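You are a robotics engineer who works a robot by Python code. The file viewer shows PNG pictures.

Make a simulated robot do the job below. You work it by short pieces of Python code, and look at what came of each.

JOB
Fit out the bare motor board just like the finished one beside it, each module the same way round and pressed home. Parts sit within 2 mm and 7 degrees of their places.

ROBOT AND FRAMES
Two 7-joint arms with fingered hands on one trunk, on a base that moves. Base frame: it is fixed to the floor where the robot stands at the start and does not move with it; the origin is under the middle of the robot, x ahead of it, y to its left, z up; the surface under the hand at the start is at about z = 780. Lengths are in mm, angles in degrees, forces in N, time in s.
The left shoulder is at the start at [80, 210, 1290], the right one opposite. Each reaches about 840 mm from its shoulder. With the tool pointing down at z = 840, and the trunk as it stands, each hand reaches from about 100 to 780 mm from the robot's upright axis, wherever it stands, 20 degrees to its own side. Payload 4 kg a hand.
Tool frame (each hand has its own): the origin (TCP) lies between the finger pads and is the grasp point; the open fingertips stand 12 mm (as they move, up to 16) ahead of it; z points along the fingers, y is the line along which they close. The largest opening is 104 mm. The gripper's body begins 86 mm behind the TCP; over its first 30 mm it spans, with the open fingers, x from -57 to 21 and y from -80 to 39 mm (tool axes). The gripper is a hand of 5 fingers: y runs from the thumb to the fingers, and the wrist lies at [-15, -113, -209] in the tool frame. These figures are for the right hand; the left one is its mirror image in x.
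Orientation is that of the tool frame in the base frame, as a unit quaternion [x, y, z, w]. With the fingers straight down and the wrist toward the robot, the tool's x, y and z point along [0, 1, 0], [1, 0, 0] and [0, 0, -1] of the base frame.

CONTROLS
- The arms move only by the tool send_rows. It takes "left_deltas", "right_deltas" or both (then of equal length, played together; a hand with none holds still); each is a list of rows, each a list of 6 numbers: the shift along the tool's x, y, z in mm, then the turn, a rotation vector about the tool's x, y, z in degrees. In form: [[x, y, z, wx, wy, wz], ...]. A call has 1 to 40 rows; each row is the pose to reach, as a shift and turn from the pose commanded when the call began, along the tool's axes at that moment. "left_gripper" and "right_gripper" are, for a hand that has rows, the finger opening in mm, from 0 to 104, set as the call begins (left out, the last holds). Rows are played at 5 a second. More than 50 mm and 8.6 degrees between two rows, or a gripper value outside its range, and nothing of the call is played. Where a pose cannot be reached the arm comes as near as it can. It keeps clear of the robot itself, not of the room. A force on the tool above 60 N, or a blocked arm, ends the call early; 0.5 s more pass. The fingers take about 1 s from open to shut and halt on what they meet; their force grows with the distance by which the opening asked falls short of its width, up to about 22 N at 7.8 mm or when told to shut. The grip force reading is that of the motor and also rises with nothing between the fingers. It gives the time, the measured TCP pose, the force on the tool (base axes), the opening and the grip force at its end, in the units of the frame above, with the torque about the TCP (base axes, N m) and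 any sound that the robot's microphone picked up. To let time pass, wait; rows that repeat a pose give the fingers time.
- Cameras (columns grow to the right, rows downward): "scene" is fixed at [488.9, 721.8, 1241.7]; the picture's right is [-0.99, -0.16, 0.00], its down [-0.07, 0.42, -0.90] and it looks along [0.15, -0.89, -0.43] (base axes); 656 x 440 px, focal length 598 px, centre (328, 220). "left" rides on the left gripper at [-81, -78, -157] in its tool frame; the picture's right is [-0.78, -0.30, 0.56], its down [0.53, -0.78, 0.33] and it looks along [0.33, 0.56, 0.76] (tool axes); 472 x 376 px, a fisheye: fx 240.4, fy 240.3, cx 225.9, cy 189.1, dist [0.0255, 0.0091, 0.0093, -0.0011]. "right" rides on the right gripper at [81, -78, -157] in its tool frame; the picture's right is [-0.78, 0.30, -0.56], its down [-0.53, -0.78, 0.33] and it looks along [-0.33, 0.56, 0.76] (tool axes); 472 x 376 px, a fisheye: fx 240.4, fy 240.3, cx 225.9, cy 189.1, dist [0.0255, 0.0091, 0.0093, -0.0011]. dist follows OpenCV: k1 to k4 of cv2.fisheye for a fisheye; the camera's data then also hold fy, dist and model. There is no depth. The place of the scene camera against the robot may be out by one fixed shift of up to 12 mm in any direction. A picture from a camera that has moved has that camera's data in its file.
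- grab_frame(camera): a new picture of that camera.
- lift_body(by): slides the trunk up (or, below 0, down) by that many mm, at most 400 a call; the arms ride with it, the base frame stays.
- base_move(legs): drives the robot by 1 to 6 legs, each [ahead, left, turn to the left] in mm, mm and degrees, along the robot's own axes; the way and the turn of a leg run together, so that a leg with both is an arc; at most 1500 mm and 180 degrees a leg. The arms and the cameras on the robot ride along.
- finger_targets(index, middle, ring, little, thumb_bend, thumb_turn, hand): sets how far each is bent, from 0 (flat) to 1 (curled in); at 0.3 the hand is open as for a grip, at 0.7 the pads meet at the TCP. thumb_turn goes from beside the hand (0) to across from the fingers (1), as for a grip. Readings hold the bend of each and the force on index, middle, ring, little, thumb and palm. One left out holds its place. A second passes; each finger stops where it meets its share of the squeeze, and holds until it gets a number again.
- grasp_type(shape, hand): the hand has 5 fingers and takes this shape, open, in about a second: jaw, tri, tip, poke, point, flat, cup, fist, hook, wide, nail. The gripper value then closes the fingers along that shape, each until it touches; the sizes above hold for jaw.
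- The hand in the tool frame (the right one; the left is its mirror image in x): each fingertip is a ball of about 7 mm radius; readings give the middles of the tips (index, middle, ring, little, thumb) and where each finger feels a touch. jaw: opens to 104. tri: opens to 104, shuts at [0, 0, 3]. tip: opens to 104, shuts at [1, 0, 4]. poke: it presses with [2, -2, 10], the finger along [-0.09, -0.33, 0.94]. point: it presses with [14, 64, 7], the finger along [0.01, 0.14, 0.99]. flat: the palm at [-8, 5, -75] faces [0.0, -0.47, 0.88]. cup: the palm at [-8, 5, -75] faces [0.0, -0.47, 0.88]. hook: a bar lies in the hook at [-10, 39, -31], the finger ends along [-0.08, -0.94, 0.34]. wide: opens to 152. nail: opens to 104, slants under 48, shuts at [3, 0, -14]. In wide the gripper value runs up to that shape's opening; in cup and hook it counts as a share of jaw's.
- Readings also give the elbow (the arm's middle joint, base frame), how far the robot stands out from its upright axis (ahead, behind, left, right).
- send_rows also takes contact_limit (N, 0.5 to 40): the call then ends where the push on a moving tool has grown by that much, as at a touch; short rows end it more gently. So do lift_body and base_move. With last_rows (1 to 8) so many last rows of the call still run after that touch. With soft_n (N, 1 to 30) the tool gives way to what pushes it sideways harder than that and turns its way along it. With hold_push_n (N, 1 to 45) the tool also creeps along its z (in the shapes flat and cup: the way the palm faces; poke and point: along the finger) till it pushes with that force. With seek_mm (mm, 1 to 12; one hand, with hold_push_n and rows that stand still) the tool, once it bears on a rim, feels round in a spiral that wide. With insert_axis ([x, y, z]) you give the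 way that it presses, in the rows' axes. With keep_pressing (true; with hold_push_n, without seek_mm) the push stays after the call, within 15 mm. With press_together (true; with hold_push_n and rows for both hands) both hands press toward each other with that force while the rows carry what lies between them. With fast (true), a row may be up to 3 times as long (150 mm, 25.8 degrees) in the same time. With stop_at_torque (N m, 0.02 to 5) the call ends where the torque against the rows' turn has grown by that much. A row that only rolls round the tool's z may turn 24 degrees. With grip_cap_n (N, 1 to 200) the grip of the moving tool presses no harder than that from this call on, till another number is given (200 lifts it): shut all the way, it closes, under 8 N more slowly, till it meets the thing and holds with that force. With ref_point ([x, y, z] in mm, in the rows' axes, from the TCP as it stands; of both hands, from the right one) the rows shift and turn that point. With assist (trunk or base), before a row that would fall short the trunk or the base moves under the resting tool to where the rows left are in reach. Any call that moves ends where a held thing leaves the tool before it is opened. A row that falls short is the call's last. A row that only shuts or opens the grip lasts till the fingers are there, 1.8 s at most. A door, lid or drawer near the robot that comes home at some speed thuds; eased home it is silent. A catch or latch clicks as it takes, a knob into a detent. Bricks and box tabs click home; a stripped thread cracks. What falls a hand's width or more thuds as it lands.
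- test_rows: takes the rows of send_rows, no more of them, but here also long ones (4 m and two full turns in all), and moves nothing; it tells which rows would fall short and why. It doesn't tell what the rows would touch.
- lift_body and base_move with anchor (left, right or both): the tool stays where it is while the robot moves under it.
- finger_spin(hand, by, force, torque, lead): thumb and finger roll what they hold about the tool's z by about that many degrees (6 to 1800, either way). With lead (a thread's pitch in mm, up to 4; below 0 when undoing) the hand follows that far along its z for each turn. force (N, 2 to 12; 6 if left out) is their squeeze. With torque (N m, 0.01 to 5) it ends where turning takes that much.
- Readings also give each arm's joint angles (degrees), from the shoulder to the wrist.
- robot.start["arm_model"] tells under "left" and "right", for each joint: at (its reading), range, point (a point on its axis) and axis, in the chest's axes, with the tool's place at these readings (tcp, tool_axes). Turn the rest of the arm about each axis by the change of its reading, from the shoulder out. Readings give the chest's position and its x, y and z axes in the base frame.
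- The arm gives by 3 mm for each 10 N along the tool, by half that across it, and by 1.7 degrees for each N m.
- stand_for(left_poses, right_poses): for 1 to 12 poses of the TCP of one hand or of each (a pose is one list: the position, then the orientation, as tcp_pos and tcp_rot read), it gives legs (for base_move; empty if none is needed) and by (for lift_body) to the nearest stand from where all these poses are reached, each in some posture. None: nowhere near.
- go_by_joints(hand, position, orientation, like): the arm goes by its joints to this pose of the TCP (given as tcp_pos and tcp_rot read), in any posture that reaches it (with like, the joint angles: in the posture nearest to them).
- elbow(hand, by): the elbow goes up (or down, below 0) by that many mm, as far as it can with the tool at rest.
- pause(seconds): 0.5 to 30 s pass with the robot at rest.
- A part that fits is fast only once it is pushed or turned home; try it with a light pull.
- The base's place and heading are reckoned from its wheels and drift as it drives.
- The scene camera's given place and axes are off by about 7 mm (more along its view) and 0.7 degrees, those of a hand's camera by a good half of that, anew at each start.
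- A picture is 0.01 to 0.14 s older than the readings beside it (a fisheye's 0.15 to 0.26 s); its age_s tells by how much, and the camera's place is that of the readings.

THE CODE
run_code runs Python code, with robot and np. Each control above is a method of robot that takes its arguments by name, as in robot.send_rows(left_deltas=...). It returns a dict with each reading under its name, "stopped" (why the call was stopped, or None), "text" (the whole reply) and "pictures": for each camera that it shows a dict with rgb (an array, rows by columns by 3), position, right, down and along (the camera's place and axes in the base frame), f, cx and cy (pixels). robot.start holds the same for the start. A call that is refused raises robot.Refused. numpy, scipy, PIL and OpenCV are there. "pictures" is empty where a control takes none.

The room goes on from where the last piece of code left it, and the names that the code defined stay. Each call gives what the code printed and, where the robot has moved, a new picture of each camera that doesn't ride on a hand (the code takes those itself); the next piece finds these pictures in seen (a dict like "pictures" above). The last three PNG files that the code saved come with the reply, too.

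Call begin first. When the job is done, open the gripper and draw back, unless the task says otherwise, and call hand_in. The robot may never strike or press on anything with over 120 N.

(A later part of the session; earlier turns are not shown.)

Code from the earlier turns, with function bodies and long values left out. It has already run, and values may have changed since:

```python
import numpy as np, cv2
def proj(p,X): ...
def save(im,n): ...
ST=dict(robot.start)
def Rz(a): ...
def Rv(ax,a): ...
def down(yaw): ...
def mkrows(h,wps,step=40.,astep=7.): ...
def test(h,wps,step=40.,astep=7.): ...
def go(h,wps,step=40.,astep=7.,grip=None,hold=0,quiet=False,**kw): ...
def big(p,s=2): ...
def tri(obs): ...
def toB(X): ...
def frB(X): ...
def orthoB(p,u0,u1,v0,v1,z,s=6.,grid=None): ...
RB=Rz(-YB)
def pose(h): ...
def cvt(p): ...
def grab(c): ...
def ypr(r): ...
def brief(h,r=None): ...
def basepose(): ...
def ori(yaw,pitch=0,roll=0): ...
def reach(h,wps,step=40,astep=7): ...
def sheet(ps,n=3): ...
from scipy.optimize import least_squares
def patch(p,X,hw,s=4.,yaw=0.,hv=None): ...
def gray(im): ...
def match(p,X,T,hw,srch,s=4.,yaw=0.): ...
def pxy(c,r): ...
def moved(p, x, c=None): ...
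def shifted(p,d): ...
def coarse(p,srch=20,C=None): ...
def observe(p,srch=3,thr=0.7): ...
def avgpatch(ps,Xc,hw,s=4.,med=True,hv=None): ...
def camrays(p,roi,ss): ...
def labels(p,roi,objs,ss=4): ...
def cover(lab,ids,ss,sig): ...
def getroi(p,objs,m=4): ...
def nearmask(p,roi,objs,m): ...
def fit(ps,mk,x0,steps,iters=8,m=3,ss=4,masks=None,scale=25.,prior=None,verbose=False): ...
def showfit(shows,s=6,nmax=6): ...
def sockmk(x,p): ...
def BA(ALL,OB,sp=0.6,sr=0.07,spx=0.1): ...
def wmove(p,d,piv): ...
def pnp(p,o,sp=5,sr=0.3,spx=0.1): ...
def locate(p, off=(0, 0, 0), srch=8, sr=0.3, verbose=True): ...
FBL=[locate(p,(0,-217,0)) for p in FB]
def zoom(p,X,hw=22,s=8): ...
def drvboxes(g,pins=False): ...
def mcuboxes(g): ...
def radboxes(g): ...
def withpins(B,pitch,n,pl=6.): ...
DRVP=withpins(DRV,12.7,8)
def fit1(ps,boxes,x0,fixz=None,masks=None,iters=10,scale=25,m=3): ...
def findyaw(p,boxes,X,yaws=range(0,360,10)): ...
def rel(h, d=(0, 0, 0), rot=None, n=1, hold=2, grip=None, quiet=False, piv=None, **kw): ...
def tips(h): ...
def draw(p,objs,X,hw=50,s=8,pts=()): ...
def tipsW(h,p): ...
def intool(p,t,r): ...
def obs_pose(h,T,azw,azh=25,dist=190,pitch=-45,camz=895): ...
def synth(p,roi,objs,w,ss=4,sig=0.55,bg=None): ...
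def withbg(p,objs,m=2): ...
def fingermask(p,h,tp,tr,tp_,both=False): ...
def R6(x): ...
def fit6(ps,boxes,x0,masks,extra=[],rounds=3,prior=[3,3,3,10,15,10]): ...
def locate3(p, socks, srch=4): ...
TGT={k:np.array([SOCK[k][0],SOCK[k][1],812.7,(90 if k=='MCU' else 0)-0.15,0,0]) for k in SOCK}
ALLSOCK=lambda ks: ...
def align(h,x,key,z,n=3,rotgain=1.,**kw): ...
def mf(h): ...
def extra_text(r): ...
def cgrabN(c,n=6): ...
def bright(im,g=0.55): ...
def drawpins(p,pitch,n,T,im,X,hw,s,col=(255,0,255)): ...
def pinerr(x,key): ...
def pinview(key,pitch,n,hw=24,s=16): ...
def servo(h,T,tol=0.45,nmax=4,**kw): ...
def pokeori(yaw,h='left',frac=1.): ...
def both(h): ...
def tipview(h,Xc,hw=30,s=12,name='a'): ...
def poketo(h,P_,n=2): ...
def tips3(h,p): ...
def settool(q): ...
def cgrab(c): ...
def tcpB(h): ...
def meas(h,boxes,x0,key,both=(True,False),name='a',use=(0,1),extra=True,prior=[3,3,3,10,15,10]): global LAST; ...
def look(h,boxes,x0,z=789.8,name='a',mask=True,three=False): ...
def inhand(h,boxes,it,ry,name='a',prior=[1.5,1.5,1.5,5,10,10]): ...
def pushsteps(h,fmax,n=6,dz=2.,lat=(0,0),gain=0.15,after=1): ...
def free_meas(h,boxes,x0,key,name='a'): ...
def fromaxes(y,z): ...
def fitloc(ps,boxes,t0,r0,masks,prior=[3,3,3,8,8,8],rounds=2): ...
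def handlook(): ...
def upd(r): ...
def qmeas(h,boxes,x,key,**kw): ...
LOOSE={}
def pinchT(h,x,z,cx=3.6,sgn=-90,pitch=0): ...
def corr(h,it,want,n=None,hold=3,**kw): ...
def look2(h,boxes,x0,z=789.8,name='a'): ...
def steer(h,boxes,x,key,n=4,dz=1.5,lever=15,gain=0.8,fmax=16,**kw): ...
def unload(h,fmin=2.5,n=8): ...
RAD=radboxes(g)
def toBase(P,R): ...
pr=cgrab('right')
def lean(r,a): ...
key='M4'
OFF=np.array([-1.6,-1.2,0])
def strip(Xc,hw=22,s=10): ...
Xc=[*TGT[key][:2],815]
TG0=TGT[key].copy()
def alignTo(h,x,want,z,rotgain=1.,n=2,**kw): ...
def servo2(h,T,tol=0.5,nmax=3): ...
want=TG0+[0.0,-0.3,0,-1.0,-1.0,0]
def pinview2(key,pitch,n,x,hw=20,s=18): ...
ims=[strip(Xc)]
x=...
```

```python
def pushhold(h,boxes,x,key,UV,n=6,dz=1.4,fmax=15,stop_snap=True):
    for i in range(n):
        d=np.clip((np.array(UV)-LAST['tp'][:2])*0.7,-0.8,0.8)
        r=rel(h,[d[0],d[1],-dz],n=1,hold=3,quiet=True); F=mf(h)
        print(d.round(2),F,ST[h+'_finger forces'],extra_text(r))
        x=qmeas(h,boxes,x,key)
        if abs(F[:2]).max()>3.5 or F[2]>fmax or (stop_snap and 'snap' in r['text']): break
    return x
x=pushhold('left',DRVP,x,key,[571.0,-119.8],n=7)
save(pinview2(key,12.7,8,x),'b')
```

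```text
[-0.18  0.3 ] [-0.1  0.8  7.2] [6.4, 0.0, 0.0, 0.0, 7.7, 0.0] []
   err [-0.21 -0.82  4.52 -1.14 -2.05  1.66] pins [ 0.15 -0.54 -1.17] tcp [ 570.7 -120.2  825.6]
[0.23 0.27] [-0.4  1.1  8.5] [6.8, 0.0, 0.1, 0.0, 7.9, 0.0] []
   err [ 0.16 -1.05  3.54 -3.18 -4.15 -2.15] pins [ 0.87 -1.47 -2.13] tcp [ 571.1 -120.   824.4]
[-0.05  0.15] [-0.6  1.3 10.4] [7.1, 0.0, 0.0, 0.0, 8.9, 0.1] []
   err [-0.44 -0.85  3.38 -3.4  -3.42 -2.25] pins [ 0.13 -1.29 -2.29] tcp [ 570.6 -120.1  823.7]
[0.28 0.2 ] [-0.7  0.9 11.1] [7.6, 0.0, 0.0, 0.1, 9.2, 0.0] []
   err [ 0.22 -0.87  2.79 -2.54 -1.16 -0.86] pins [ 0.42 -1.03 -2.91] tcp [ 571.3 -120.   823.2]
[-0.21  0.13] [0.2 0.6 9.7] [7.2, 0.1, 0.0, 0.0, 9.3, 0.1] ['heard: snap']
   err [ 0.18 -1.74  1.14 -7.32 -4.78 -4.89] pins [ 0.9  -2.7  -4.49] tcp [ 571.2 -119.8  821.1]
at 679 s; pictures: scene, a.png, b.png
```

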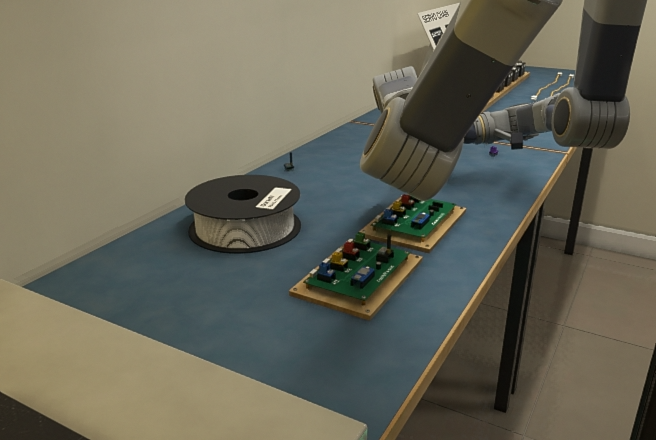

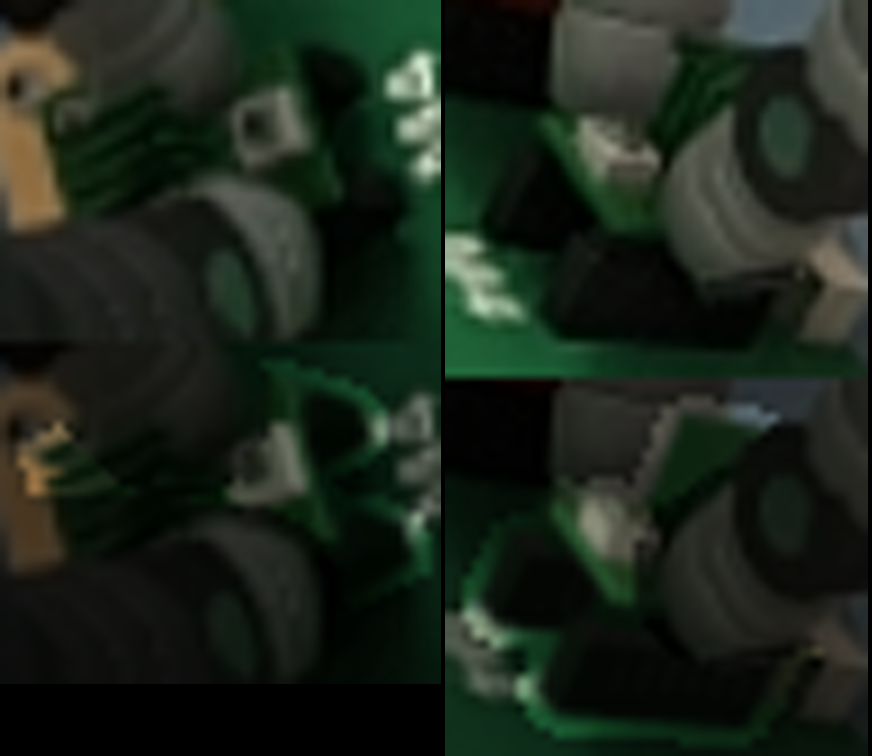

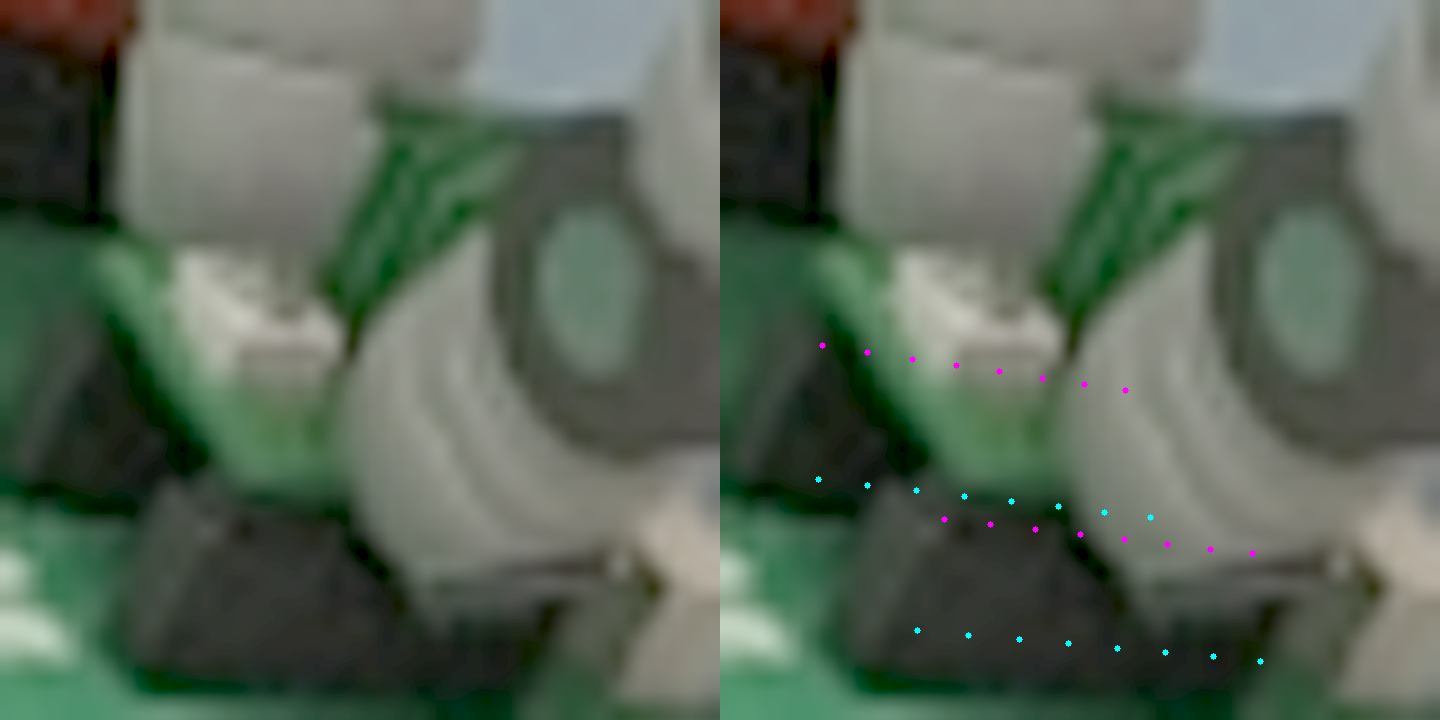

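```python
for i in range(4):
    r=rel('left',[0.15,0,-1.3],n=1,hold=2,quiet=True); print(mf('left'),ST['left_finger forces'],extra_text(r))
    if mf('left')[2]>14 or abs(mf('left')[:2]).max()>3.5: break
unload('left')
rel('left',[0,0,0],n=1,hold=4,grip=19)
rel('left',[2,0,28],n=3,hold=4)
x=free_meas('left',DRVP,TGT[key],key)
save(np.hstack([bright(zoom(cgrab(c),[571,-100,815],55,7),.6) for c in('left','right')]),'b')
```

```text
[-0.1  0.9 10.8] [7.9, 0.1, 0.0, 0.1, 9.9, 0.0] []
[ 0.3  1.6 12.7] [7.9, 0.0, 0.0, 0.0, 11.5, 0.0] []
[-0.9  1.5 14.7] [7.8, 0.1, 0.1, 0.0, 12.2, 0.1] []
 unload [-0.7  0.4  8.4]
 unload [-0.6 -0.9  4.9]
 unload [0.2 0.3 2.9]
 unload [-0.1 -0.2  0.5]
left pos [ 573.6 -118.   821.1] ypr [-87.5  -0.7   4.1] F [0.2 0.2 0.2] w 18.5 gf 0.1 ff [0.0, 0.0, 0.1, 0.0, 0.0, 0.0] J [-11.  32. -58.  67.  42. -51. -33.] stopped: None
left pos [ 573.8 -117.8  847.9] ypr [-87.5  -0.7   4.1] F [0.3 0.  0. ] w 18.5 gf 0.0 ff [0.1, 0.0, 0.0, 0.1, 0.0, 0.1] J [ -9.  34. -58.  72.  42. -55. -30.] stopped: None
 feats ['M1', 'M2', 'M3', 'M4'] [ 1.33 -1.44 -0.11  0.01  0.    0.01] [0.05 0.03 0.04 0.02]
err [ 0.13 -0.33 -0.39 -0.9   0.33 -1.31] pins [ 0.07 -0.56 -6.09] rms 8.2
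at 687 s; pictures: scene, a.png, b.png
```

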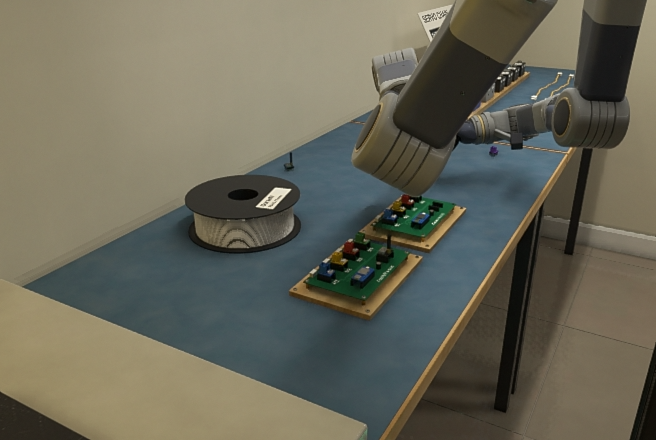

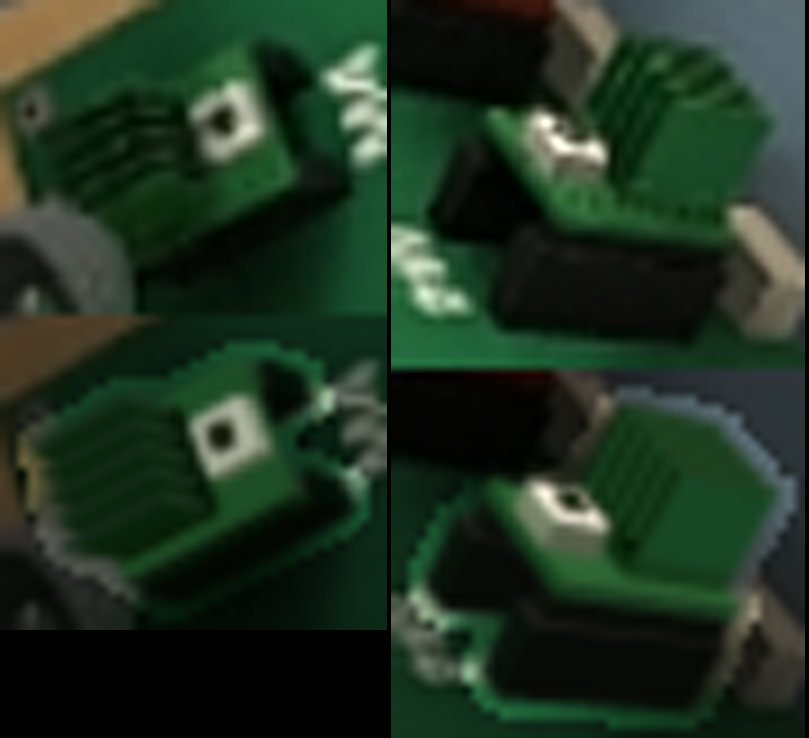

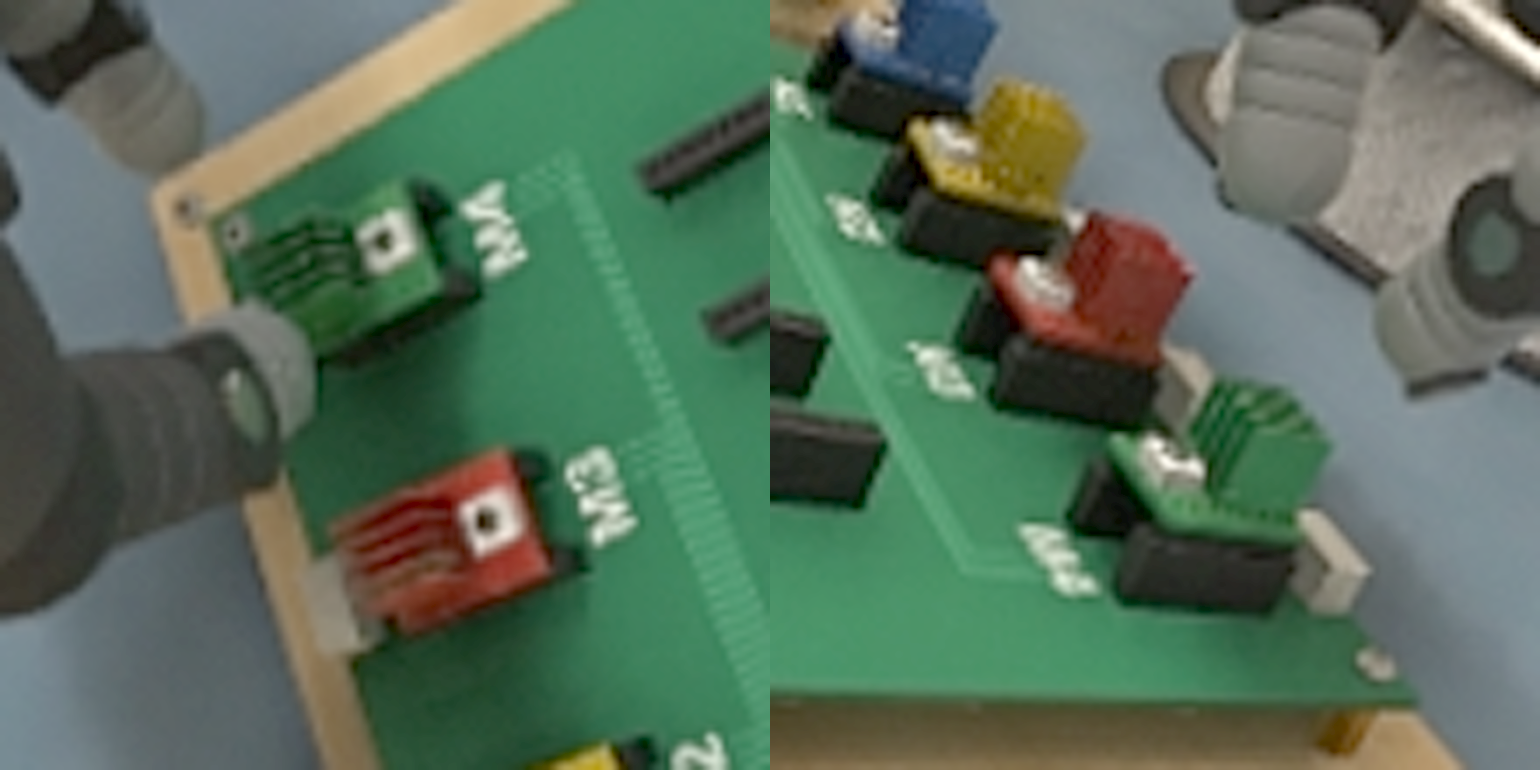

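```python
go('right',[(pose('right')[0]+[0,-60,70],None),([720,-300,990],ori(0,-20))],grip=38)
go('left',[(pose('left')[0]+[0,0,70],None),([600,230,1020],ori(-40))],grip=38)
r=upd(robot.lift_body(by=-80)); brief('right'); brief('left')
print(RB.apply(ST['left_elbow']),RB.apply(ST['right_elbow']))
xr=LOOSE['radio']; r=ori(xr[2]-91,-2.5); T=np.array([*xr[:2],793.5])-OFF
print(reach('right',[(T+[-30,0,100],r),(T+[0,0,60],r),(T,r)]))
```

```text
right pos [ 717.9 -299.9  990.6] ypr [ -0.  -20.    0.2] F [ 0.5 -0.7  0.6] w 34.6 gf 0.0 ff [0.1, 0.0, 0.0, 0.1, 0.0, 0.0] J [-10.  20.  53. 104.  24. -75. -45.] stopped: None
left pos [ 601.5  228.8 1020.1] ypr [-39.6  -0.1  -0.3] F [ 0.6  0.8 -0.5] w 35.8 gf 0.0 ff [0.0, 0.0, 0.0, 0.0, 0.0, 0.0] J [  45.   18.  -41.  123.   37. -103.  -23.] stopped: None
right pos [ 718.4 -299.3  911.8] ypr [ -0.2 -20.    0.2] F [ 1.2  0.3 -0.9] w 34.6 gf 0.0 ff [0.0, 0.0, 0.1, 0.0, 0.1, 0.0] J [-10.  20.  54. 104.  24. -75. -46.] stopped: None
left pos [599.6 230.4 939.9] ypr [-39.8   0.   -0.1] F [ 0.  -0.1 -0.7] w 35.8 gf 0.0 ff [0.0, 0.0, 0.1, 0.1, 0.1, 0.0] J [  45.   18.  -41.  123.   37. -103.  -23.] stopped: None
[326.41490316 345.58930973 921.8       ] [ 373.88149276 -108.76363994  928.5       ]
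(True, 'every row is in reach\nright fingertips at the last pose, as now bent (base frame): [[787.0, -524.0, 789.0], [763.0, -500.0, 840.0], [748.0, -505.0, 848.0], [736.0, -509.0, 854.0], [761.0, -478.0, 789.0]]')
at 695 s; pictures: scene
```

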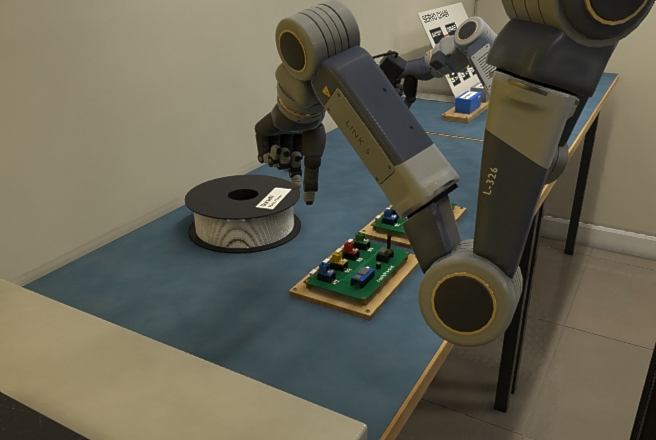

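```python
go('right',[(T+[-70,-20,110],r)],hold=0)
go('right',[(T+[-25,0,75],r),(T+[0,0,55],r)],hold=4,contact_limit=8)
print(RB.apply(ST['right_elbow']))
x,it,p=look('right',RAD,xr-[OFF[0],OFF[1],0])
PR1=p
save(big(p),'b')
```

```text
right pos [ 832.1 -215.3  901.8] ypr [-39.4  -2.8  -0. ] F [ 0.  -0.3 -0.6] w 34.6 gf 0.0 ff [0.0, 0.0, 0.0, 0.0, 0.1, 0.0] J [-26.  47.  46.  75. -46. -70.  18.] stopped: None
right pos [ 900.8 -194.8  850.2] ypr [-40.   -2.2   0.1] F [ 0.1 -0.1  1. ] w 34.6 gf 0.1 ff [0.0, 0.0, 0.1, 0.1, 0.0, 0.0] J [-18.  55.  42.  47. -54. -58.  34.] stopped: None
[ 503.9142711   -57.38342432 1027.8       ]
module [ 902.92 -193.46   48.38] rms 7.9 in tool [ 1.22 -1.5  58.22] rel yaw 88.4
at 702 s; pictures: scene, a.png, b.png
```

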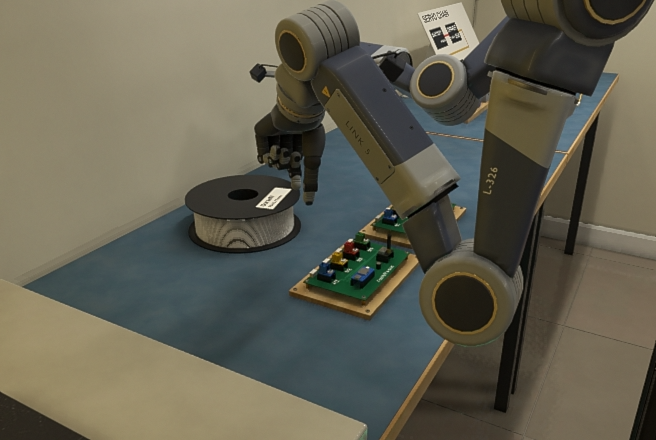

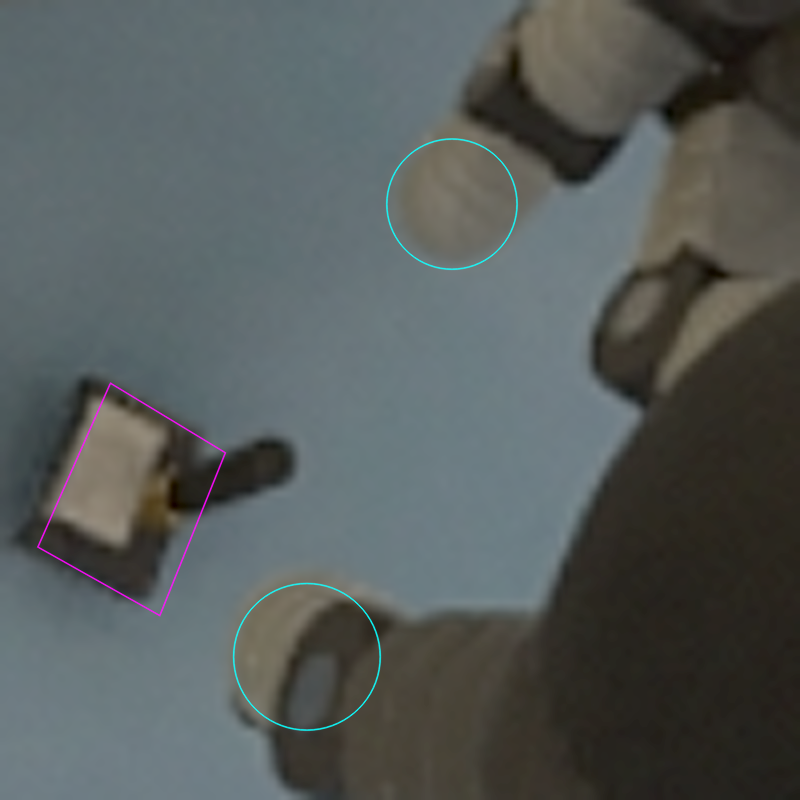

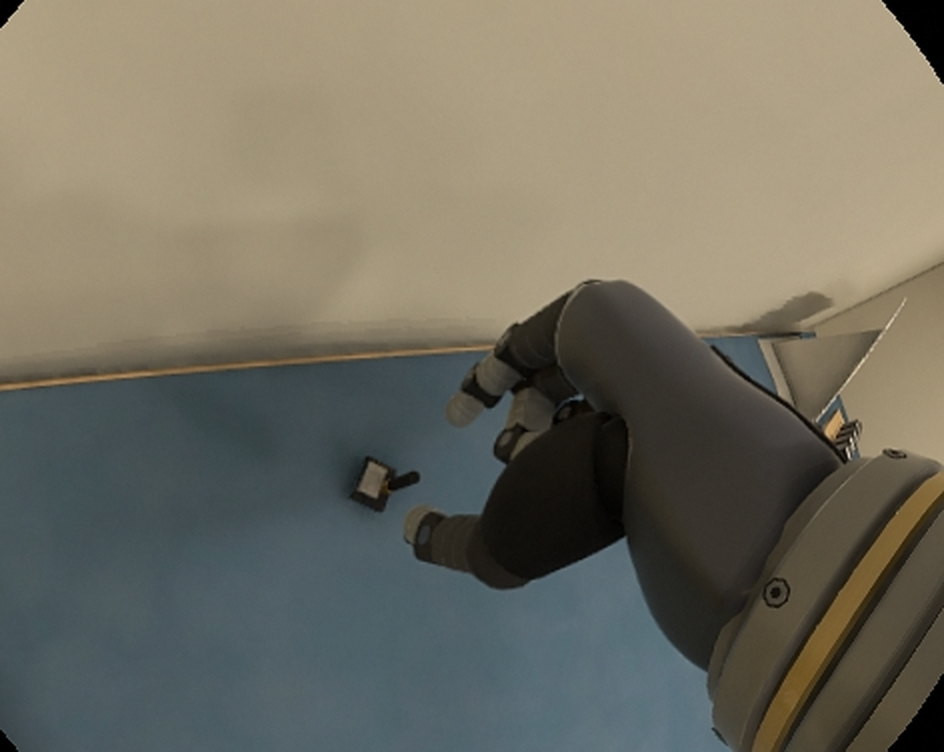

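```python
def radb(g):
    L,W,cx,cl,cw,ch,ax,aw,ah,bw,bh=g
    B=[(-L/2,L/2,-W/2,W/2,-1.6,0,1),(cx-cl/2,cx+cl/2,-cw/2,cw/2,0,ch,3)]
    for (w_,z0,z1,l) in((bw,0,bh,4),(aw,bh,ah-1.2,5),(aw*0.6,ah-1.2,ah,5)):
        for a,b in((0.96,0.3),(0.72,0.72),(0.3,0.96)):
            B.append((ax-a*w_/2,ax+a*w_/2,-b*w_/2,b*w_/2,z0,z1,l))
    for s in(-1,1): B.append((-8.9,8.9,s*10.16-1.27,s*10.16+1.27,-4.1,-1.6,6))
    return B
pr['_i']=0; PR1['_i']=1
g0=[17.8,23.5,2.8,10.1,16.3,3.1,-5.6,4.9,29,6,5]
def mk(x,p):
    o=x[11+3*p['_i']:14+3*p['_i']]
    return [(withpins(radb(x[:11]),20.32,7),np.array([o[0],o[1],789.8]),Rz(o[2]))]
xx=np.array(g0+[899.7,-195.8,51]+[904.5,-191.5,49])
xx,sd,rms,sh=fit([pr,PR1],mk,xx,[.5]*8+[.8,.5,.6]+[.4,.4,2]*2,iters=14,scale=25,m=3,prior=[1,1,1,1,1,1,1,1,6,1.5,2]+[5,5,10]*2)
print(xx.round(2),sd.round(2),rms); save(showfit(sh,10),'a')
save(np.hstack([bright(draw(q,[(radb(xx[:11])[:2]+radb(xx[:11])[-3:-2],np.array([*TGT['RAD'][:2],812.7]),Rz(0))],[*TGT['RAD'][:2],822],30,5),.6) for q in FBL]),'b')
```

```text
[  17.56   23.08    2.68    9.19   16.61    3.38   -5.24    5.44   31.37    6.38    6.88  904.06 -194.73   51.44  904.73 -191.69   51.03] [0.13 0.2  0.09 0.11 0.1  0.18 0.1  0.08 0.24 0.26 0.32 0.16 0.1  0.74 0.06 0.08 0.27] 4.7627587644202904
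at 702 s; pictures: a.png, b.png
```

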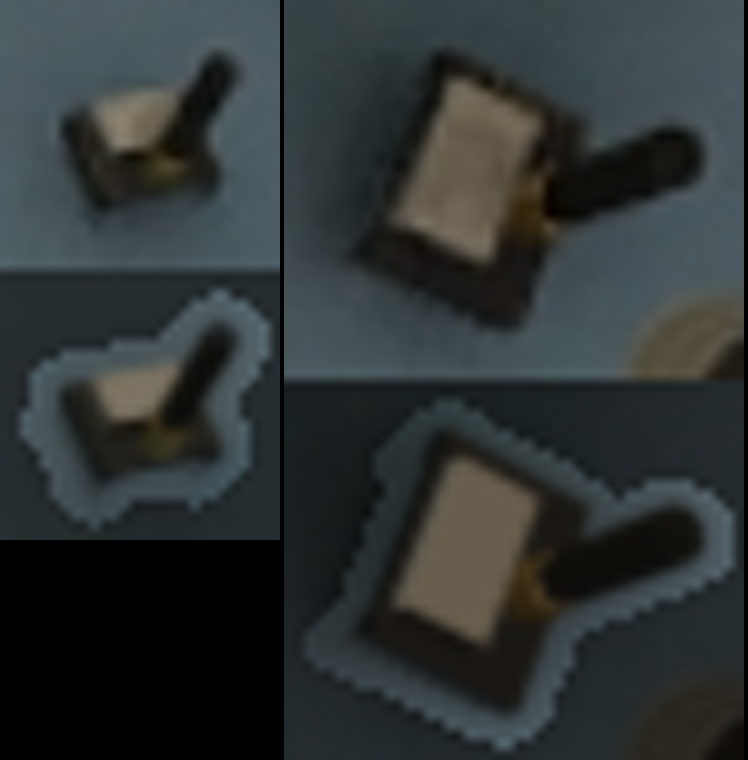

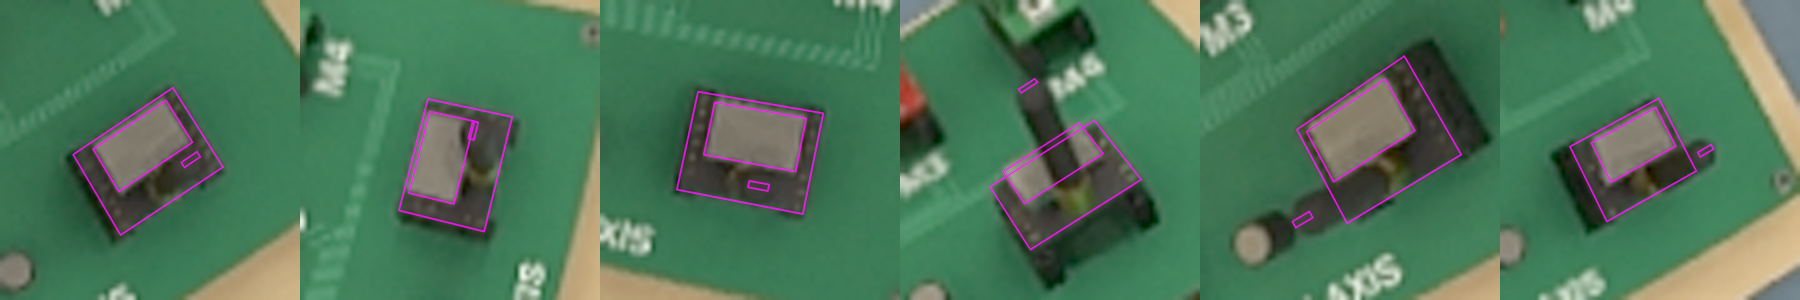

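```python
GR=xx[:11].copy(); RAD=radb(GR); RADP=withpins(RAD,20.32,7)
x,it,p=look('right',RADP,xx[14:17])
want=np.array([0.5,-0.8,3.8]); up=pose('right')[1].inv().apply([0,0,-1])
corr('right',it,want+up*32,contact_limit=6,hold=4)
x,it,p=look('right',RADP,x)
corr('right',it,want+up*12,contact_limit=4,hold=4)
x,it,p=look('right',RADP,x,name='b'); print(tips('right'))
```

```text
module [ 904.72 -191.69   50.92] rms 4.7 in tool [ 3.73 -1.25 58.23] rel yaw 90.9
right pos [ 902.8 -192.1  826.8] ypr [-40.   -2.2   0.1] F [-0.4 -0.9  0.2] w 34.6 gf 0.0 ff [0.0, 0.0, 0.0, 0.0, 0.0, 0.0] J [-16.  54.  42.  43. -55. -55.  37.] stopped: None
module [ 904.19 -193.6    50.94] rms 4.7 in tool [ 0.08 -0.85 37.45] rel yaw 90.9
right pos [ 903.1 -193.6  802.9] ypr [-40.   -2.2   0.1] F [-0.2 -0.3  0. ] w 34.6 gf 0.0 ff [0.1, 0.0, 0.0, 0.1, 0.0, 0.0] J [-15.  53.  41.  39. -56. -52.  40.] stopped: None
module [ 905.48 -193.99   51.51] rms 5.0 in tool [ 0.58 -0.74 14.18] rel yaw 91.4
[[ -0.1  26.2   5.3]
 [  0.  -26.9   2.3]]
at 706 s; pictures: scene, a.png, b.png
```

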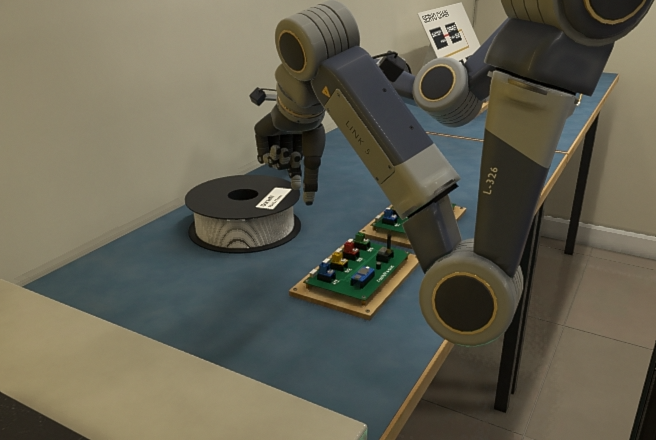

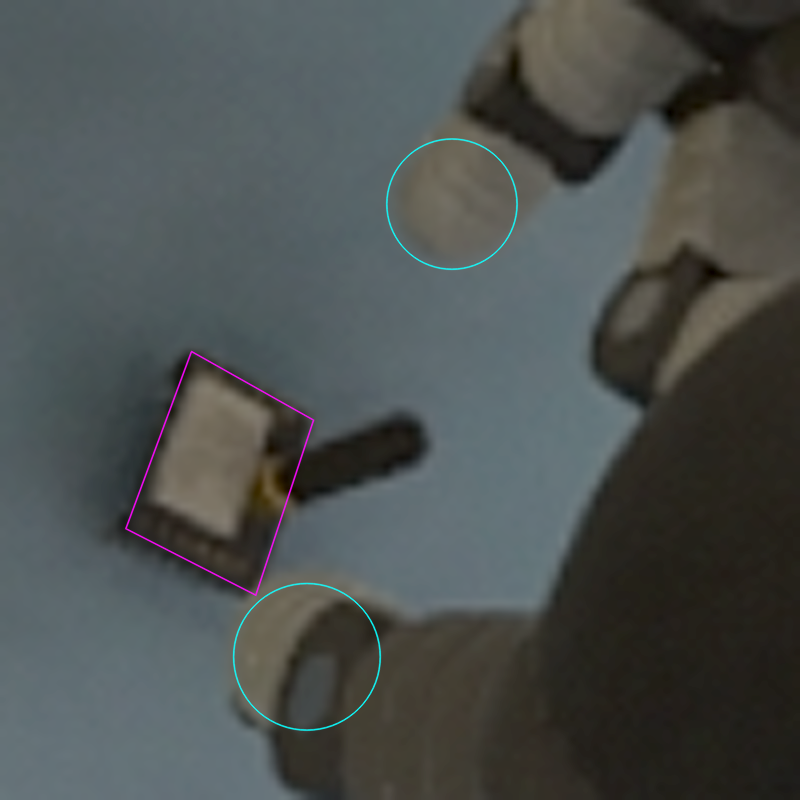

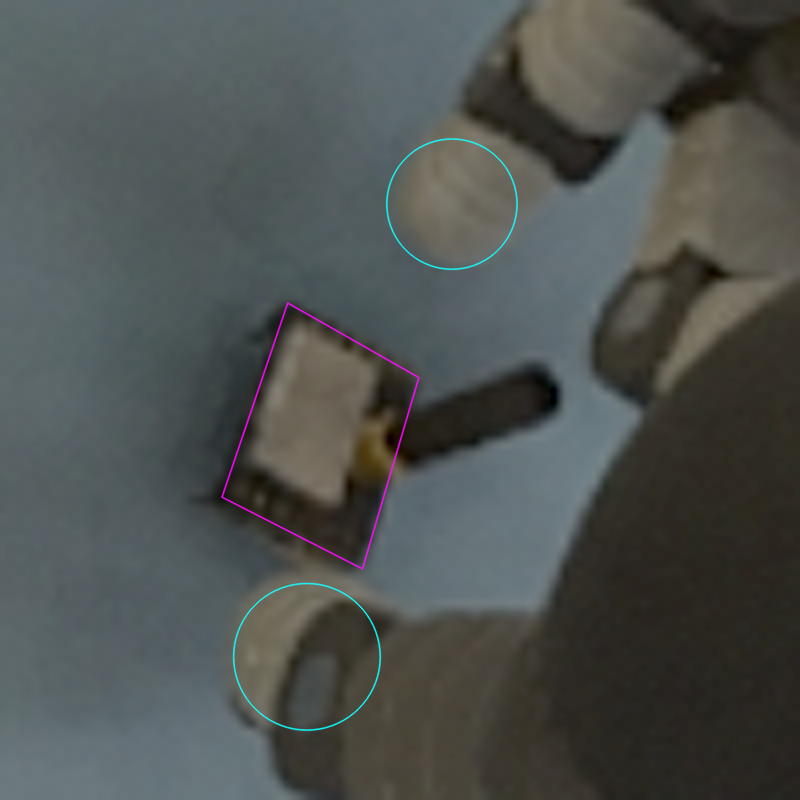

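```python
corr('right',it,[0.5,-0.8,3.0],n=3,contact_limit=3,hold=4)
x,it,p=look('right',RADP,x); print(mf('right'),ST['right_finger forces'])
if np.abs(it-[0.5,-0.8,3.0]).max()<2:
    rel('right',[0,0,0],n=1,hold=9,grip=0,grip_cap_n=5)
    print(tips('right'),ST.get('right_touch'))
    x,it,p=look('right',RADP,x)
    r=rel('right',[0,0,16],n=3,hold=4); print(extra_text(r))
    p=cgrab('right'); save(bright(draw(p,[],p['tp'],50,8,tipsW('right',p)),.7),'b')
```

```text
right pos [ 905.3 -194.5  794.7] ypr [-40.   -2.2   0.1] F [-0.1  0.5  0.4] w 35.3 gf 0.1 ff [0.0, 0.0, 0.0, 0.0, 0.0, 0.0] J [-14.  53.  40.  36. -56. -51.  42.] stopped: stopped in row 5 (right hand): the force on the tool changed by as much as was asked; the commanded pose now lies on the row's line, as far along as the tool got
module [ 905.43 -190.99   50.66] rms 6.0 in tool [ 2.17 -2.47  3.9 ] rel yaw 90.7
[-0.1 -1.1  1.8] [0.0, 0.0, 0.0, 0.0, 0.0, 0.0]
right pos [ 905.2 -194.3  795.1] ypr [-40.   -2.2   0.1] F [ 0.  -0.9  1.8] w 17.3 gf 4.9 ff [5.3, 0.0, 0.1, 0.0, 5.3, 0.1] J [-14.  53.  40.  36. -56. -51.  42.] stopped: None
[[  0.2  15.    3.8]
 [  0.  -17.8   3.1]] [[-0.1, 11.3, 5.7], None, None, None, [-0.3, -11.7, 3.9]]
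module [ 907.33 -190.77   52.04] rms 4.5 in tool [ 3.39 -0.99  4.35] rel yaw 92.0
right pos [ 905.5 -194.9  810.8] ypr [-40.   -2.2   0.1] F [-0.6  0.3 -0.1] w 16.5 gf 2.2 ff [2.0, 0.0, 0.1, 0.0, 1.8, 0.1] J [-15.  54.  40.  39. -55. -53.  40.] stopped: None
[]
at 712 s; pictures: scene, a.png, b.png
```

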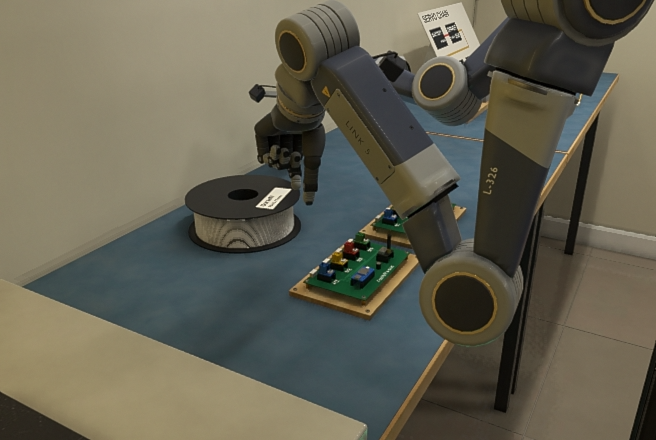

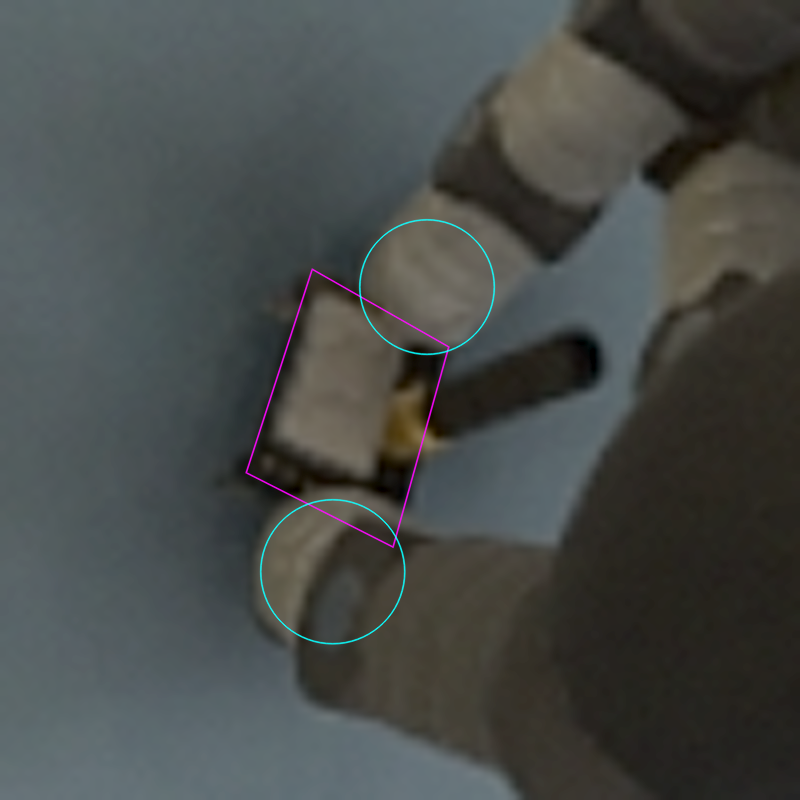

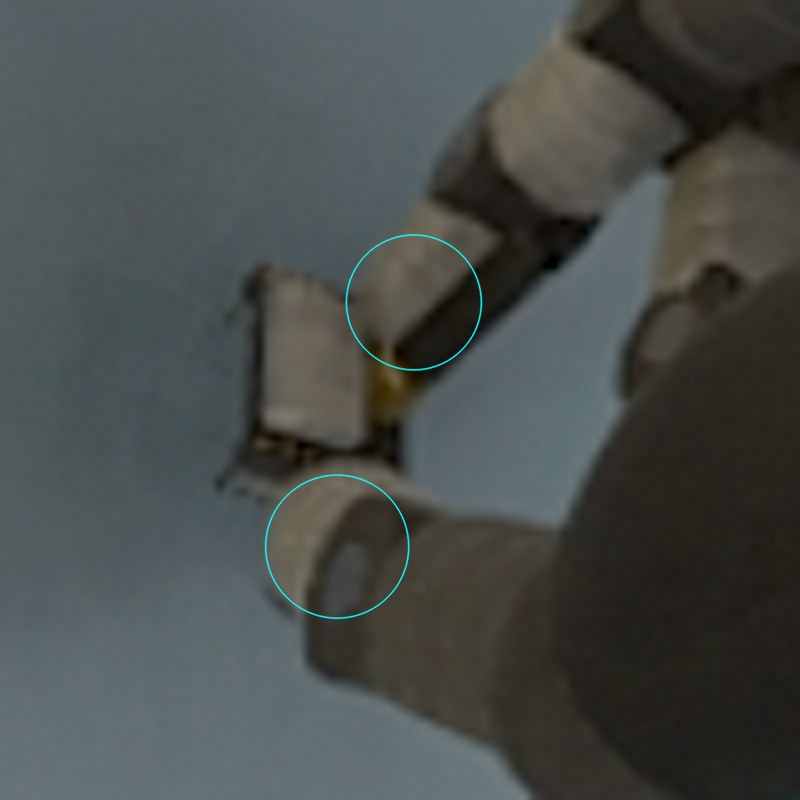

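```python
p=cgrab('right'); ims=[bright(draw(p,[],p['tp'],50,6,tipsW('right',p)),.7)]
r=rel('right',[0,0,-11],n=2,hold=2); print(extra_text(r),ST.get('right_touch'))
p=cgrab('right'); ims.append(bright(draw(p,[],p['tp'],50,6,tipsW('right',p)),.7))
save(np.hstack(ims),'b')
```

```text
right pos [ 903.9 -193.9  799.9] ypr [-40.   -2.2   0.1] F [-0.3 -0.6  0.8] w 16.6 gf 3.1 ff [2.6, 0.1, 0.0, 0.1, 2.0, 0.0] J [-14.  53.  40.  37. -56. -51.  41.] stopped: None
[] [[2.8, 11.3, 7.0], None, None, None, [1.0, -9.1, 3.9]]
at 713 s; pictures: scene, b.png
```

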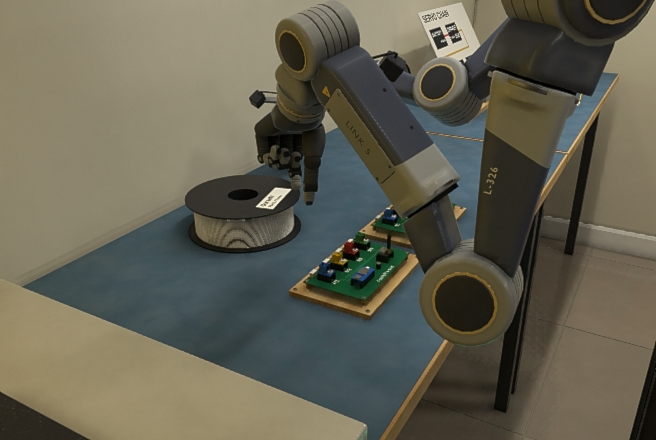

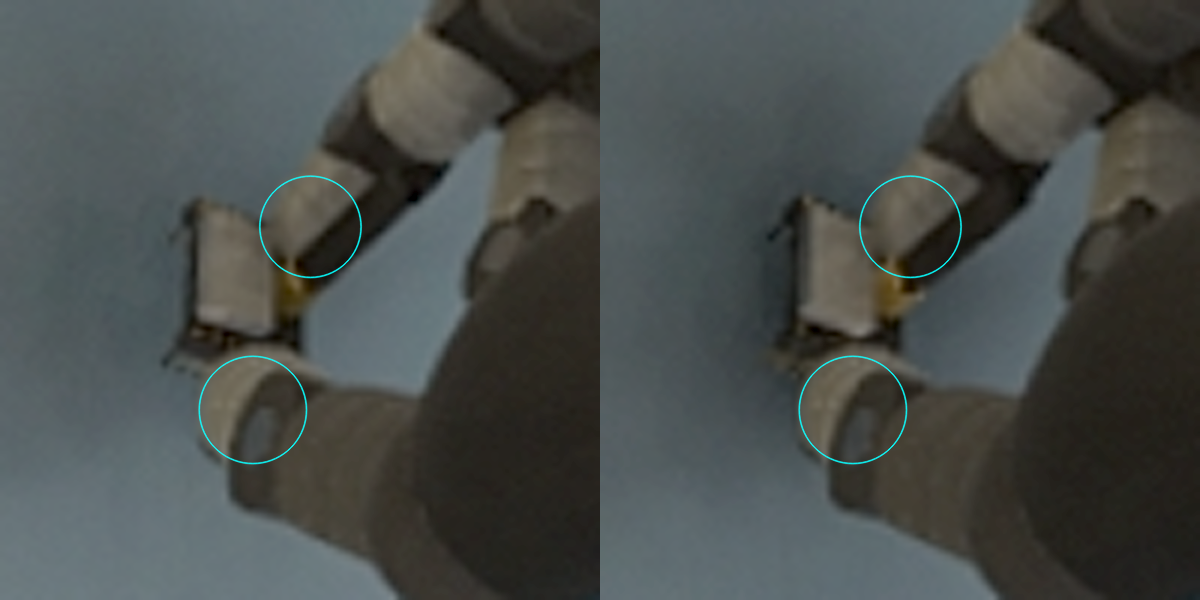

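```python
def fitR(h,x0,name='a',prior=[4,4,4,15,25,25]):
    p=cgrab(h); ms=[fingermask(p,h,p['tp'],p['tr'],tips(h),False)]
    x,sd,rms,sh=fit6([p],RADP,x0,ms,prior=prior,rounds=4)
    low=min((x[:3]+R6(x).apply([a,b,-10.1]))[2] for a in(-7.6,7.6) for b in(-10.2,10.2))
    print('radio',x.round(1),'rms',round(rms,1),'lowest pin',round(low,1),'in tool',intool(p,x[:3],R6(x))[0].round(1)); save(showfit(sh,9),name); return x
x6=fitR('right',[907,-193,793.5,48,-3,18])
for i in range(3):
    r=rel('right',[0,0,-1.7],n=1,hold=3); print(mf('right'),ST.get('right_touch'))
    x6=fitR('right',x6)
    if mf('right')[2]>3: break
p=cgrab('right'); save(bright(draw(p,[],p['tp'],50,8,tipsW('right',p)),.7),'b')
```

```text
radio [ 907.3 -189.4  796.1   39.5   -6.8   31.5] rms 7.8 lowest pin 781.4 in tool [ 3.9 -2.   2.9]
right pos [ 905.6 -195.2  799.6] ypr [-40.   -2.4   0.1] F [ 0.1 -1.4  2.3] w 13.9 gf 5.2 ff [6.3, 0.1, 0.0, 0.1, 3.9, 0.1] J [-14.  53.  40.  37. -56. -51.  41.] stopped: None
[ 0.2 -0.4  2.7] [[0.5, 11.7, 10.3], None, None, None, [1.1, -9.5, 4.8]]
radio [ 908.4 -187.8  796.8   39.9  -12.2   28.1] rms 8.1 lowest pin 781.8 in tool [ 6.3 -2.3  1.4]
right pos [ 905.8 -195.2  799.3] ypr [-39.9  -2.5   0.1] F [0.  0.5 4.4] w 13.9 gf 4.7 ff [6.9, 0.1, 0.0, 0.0, 4.1, 0.0] J [-14.  53.  40.  37. -56. -51.  42.] stopped: None
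[-0.  -0.9  4.4] [[1.9, 12.4, 8.7], None, None, None, [0.8, -8.9, 3.8]]
radio [ 908.1 -187.4  797.1   40.6  -12.4   26.6] rms 8.3 lowest pin 782.2 in tool [ 6.3 -2.9  0.8]
at 715 s; pictures: scene, a.png, b.png
```

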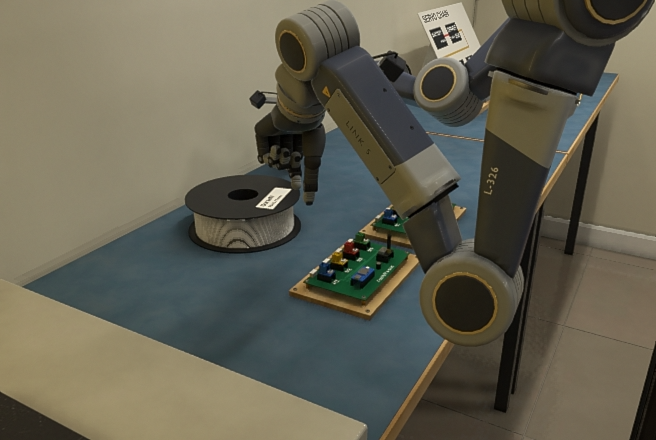

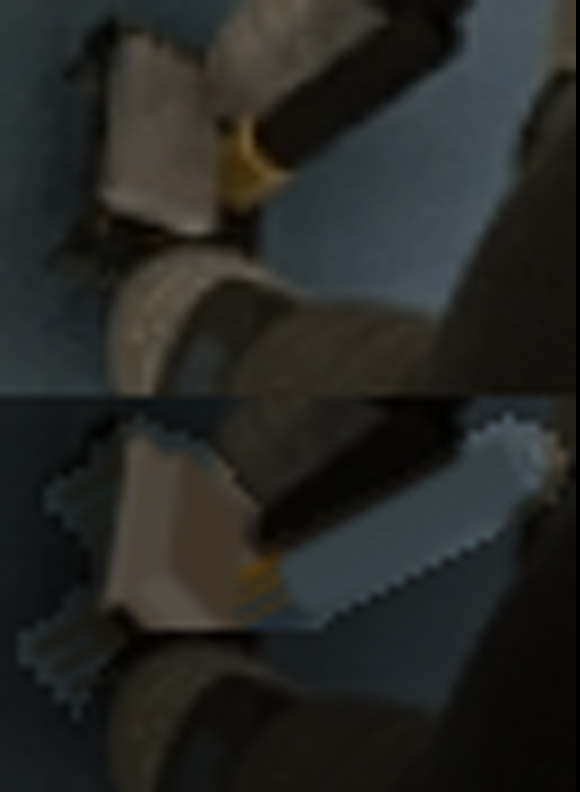

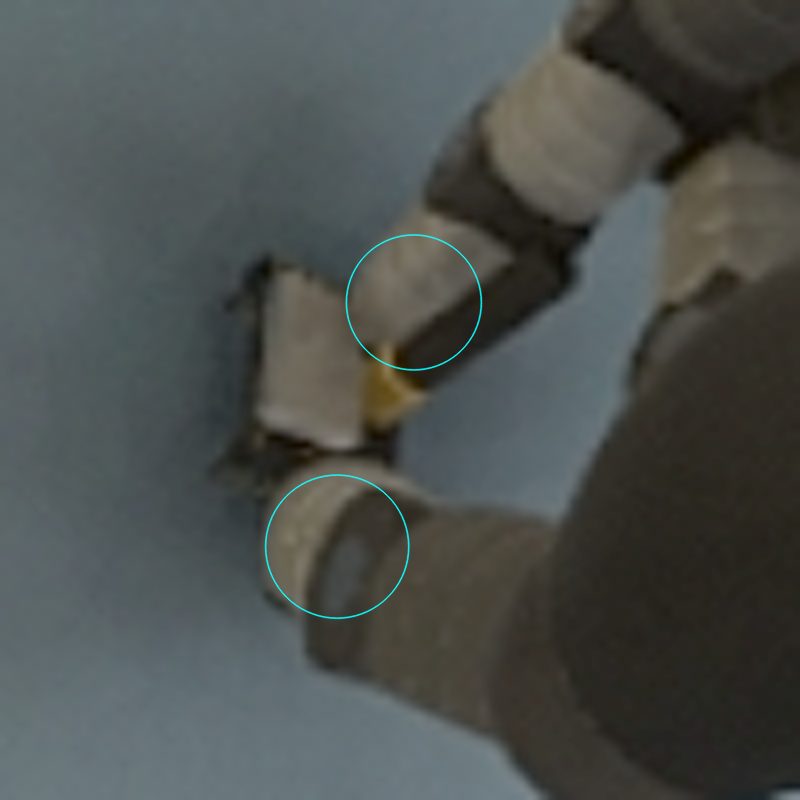

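```python
o=np.round(proj(p,p['tp']))-50
cvp=lambda a: (np.array(a,float)+.5)/8-.5+o
L,W,cx,cl,cw,ch,ax,aw,ah,bw,bh=GR
pts=[([cx+cl/2,-cw/2,ch],(280,272)),([cx+cl/2,cw/2,ch],(268,408)),([cx-cl/2,cw/2,ch],(360,440)),([ax,0,27.8],(553,268)),([ax,0,4],(392,392)),([7.62,-10.16,-10.1],(228,307)),([7.62,10.16,-10.1],(212,475))]
def res(x): 
    return np.concatenate([proj(p,x[:3]+R6(x).apply(a))-cvp(b) for a,b in pts]+[[(min((x[:3]+R6(x).apply([a,b,-10.1]))[2] for a in(-7.6,7.6) for b in(-10.2,10.2))-779.8)*1.0]])
s=least_squares(res,[907,-193,793,48,0,25]); print(s.x.round(1),s.fun.round(1)); x6=s.x
print(intool(p,x6[:3],R6(x6))[0].round(1),[(x6[:3]+R6(x6).apply([a,b,-10.1])).round(1) for a in(-7.6,7.6) for b in(-10.2,10.2)],tipsW('right',p))
save(bright(draw(p,[(RAD[:2],x6[:3],R6(x6))],p['tp'],50,8,tipsW('right',p)),.7),'b')
```

```text
[ 911.3 -190.4  792.    57.3    0.2   12.1] [ 1.7 -0.3  1.3  0.1 -0.2  0.3 -1.2  0.3  0.3 -1.4 -0.6  0.7 -1.3  0.4  0.1]
[6.  1.3 6.1] [array([ 913.8, -201.1,  780. ]), array([ 897. , -190.3,  784.2]), array([ 922. , -188.3,  779.9]), array([ 905.2, -177.5,  784.2])] [(array([ 916.82659314, -201.82320966,  794.24415795]), 7), (array([ 894.96244061, -184.31513169,  793.71876338]), 7)]
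at 715 s; pictures: b.png
```

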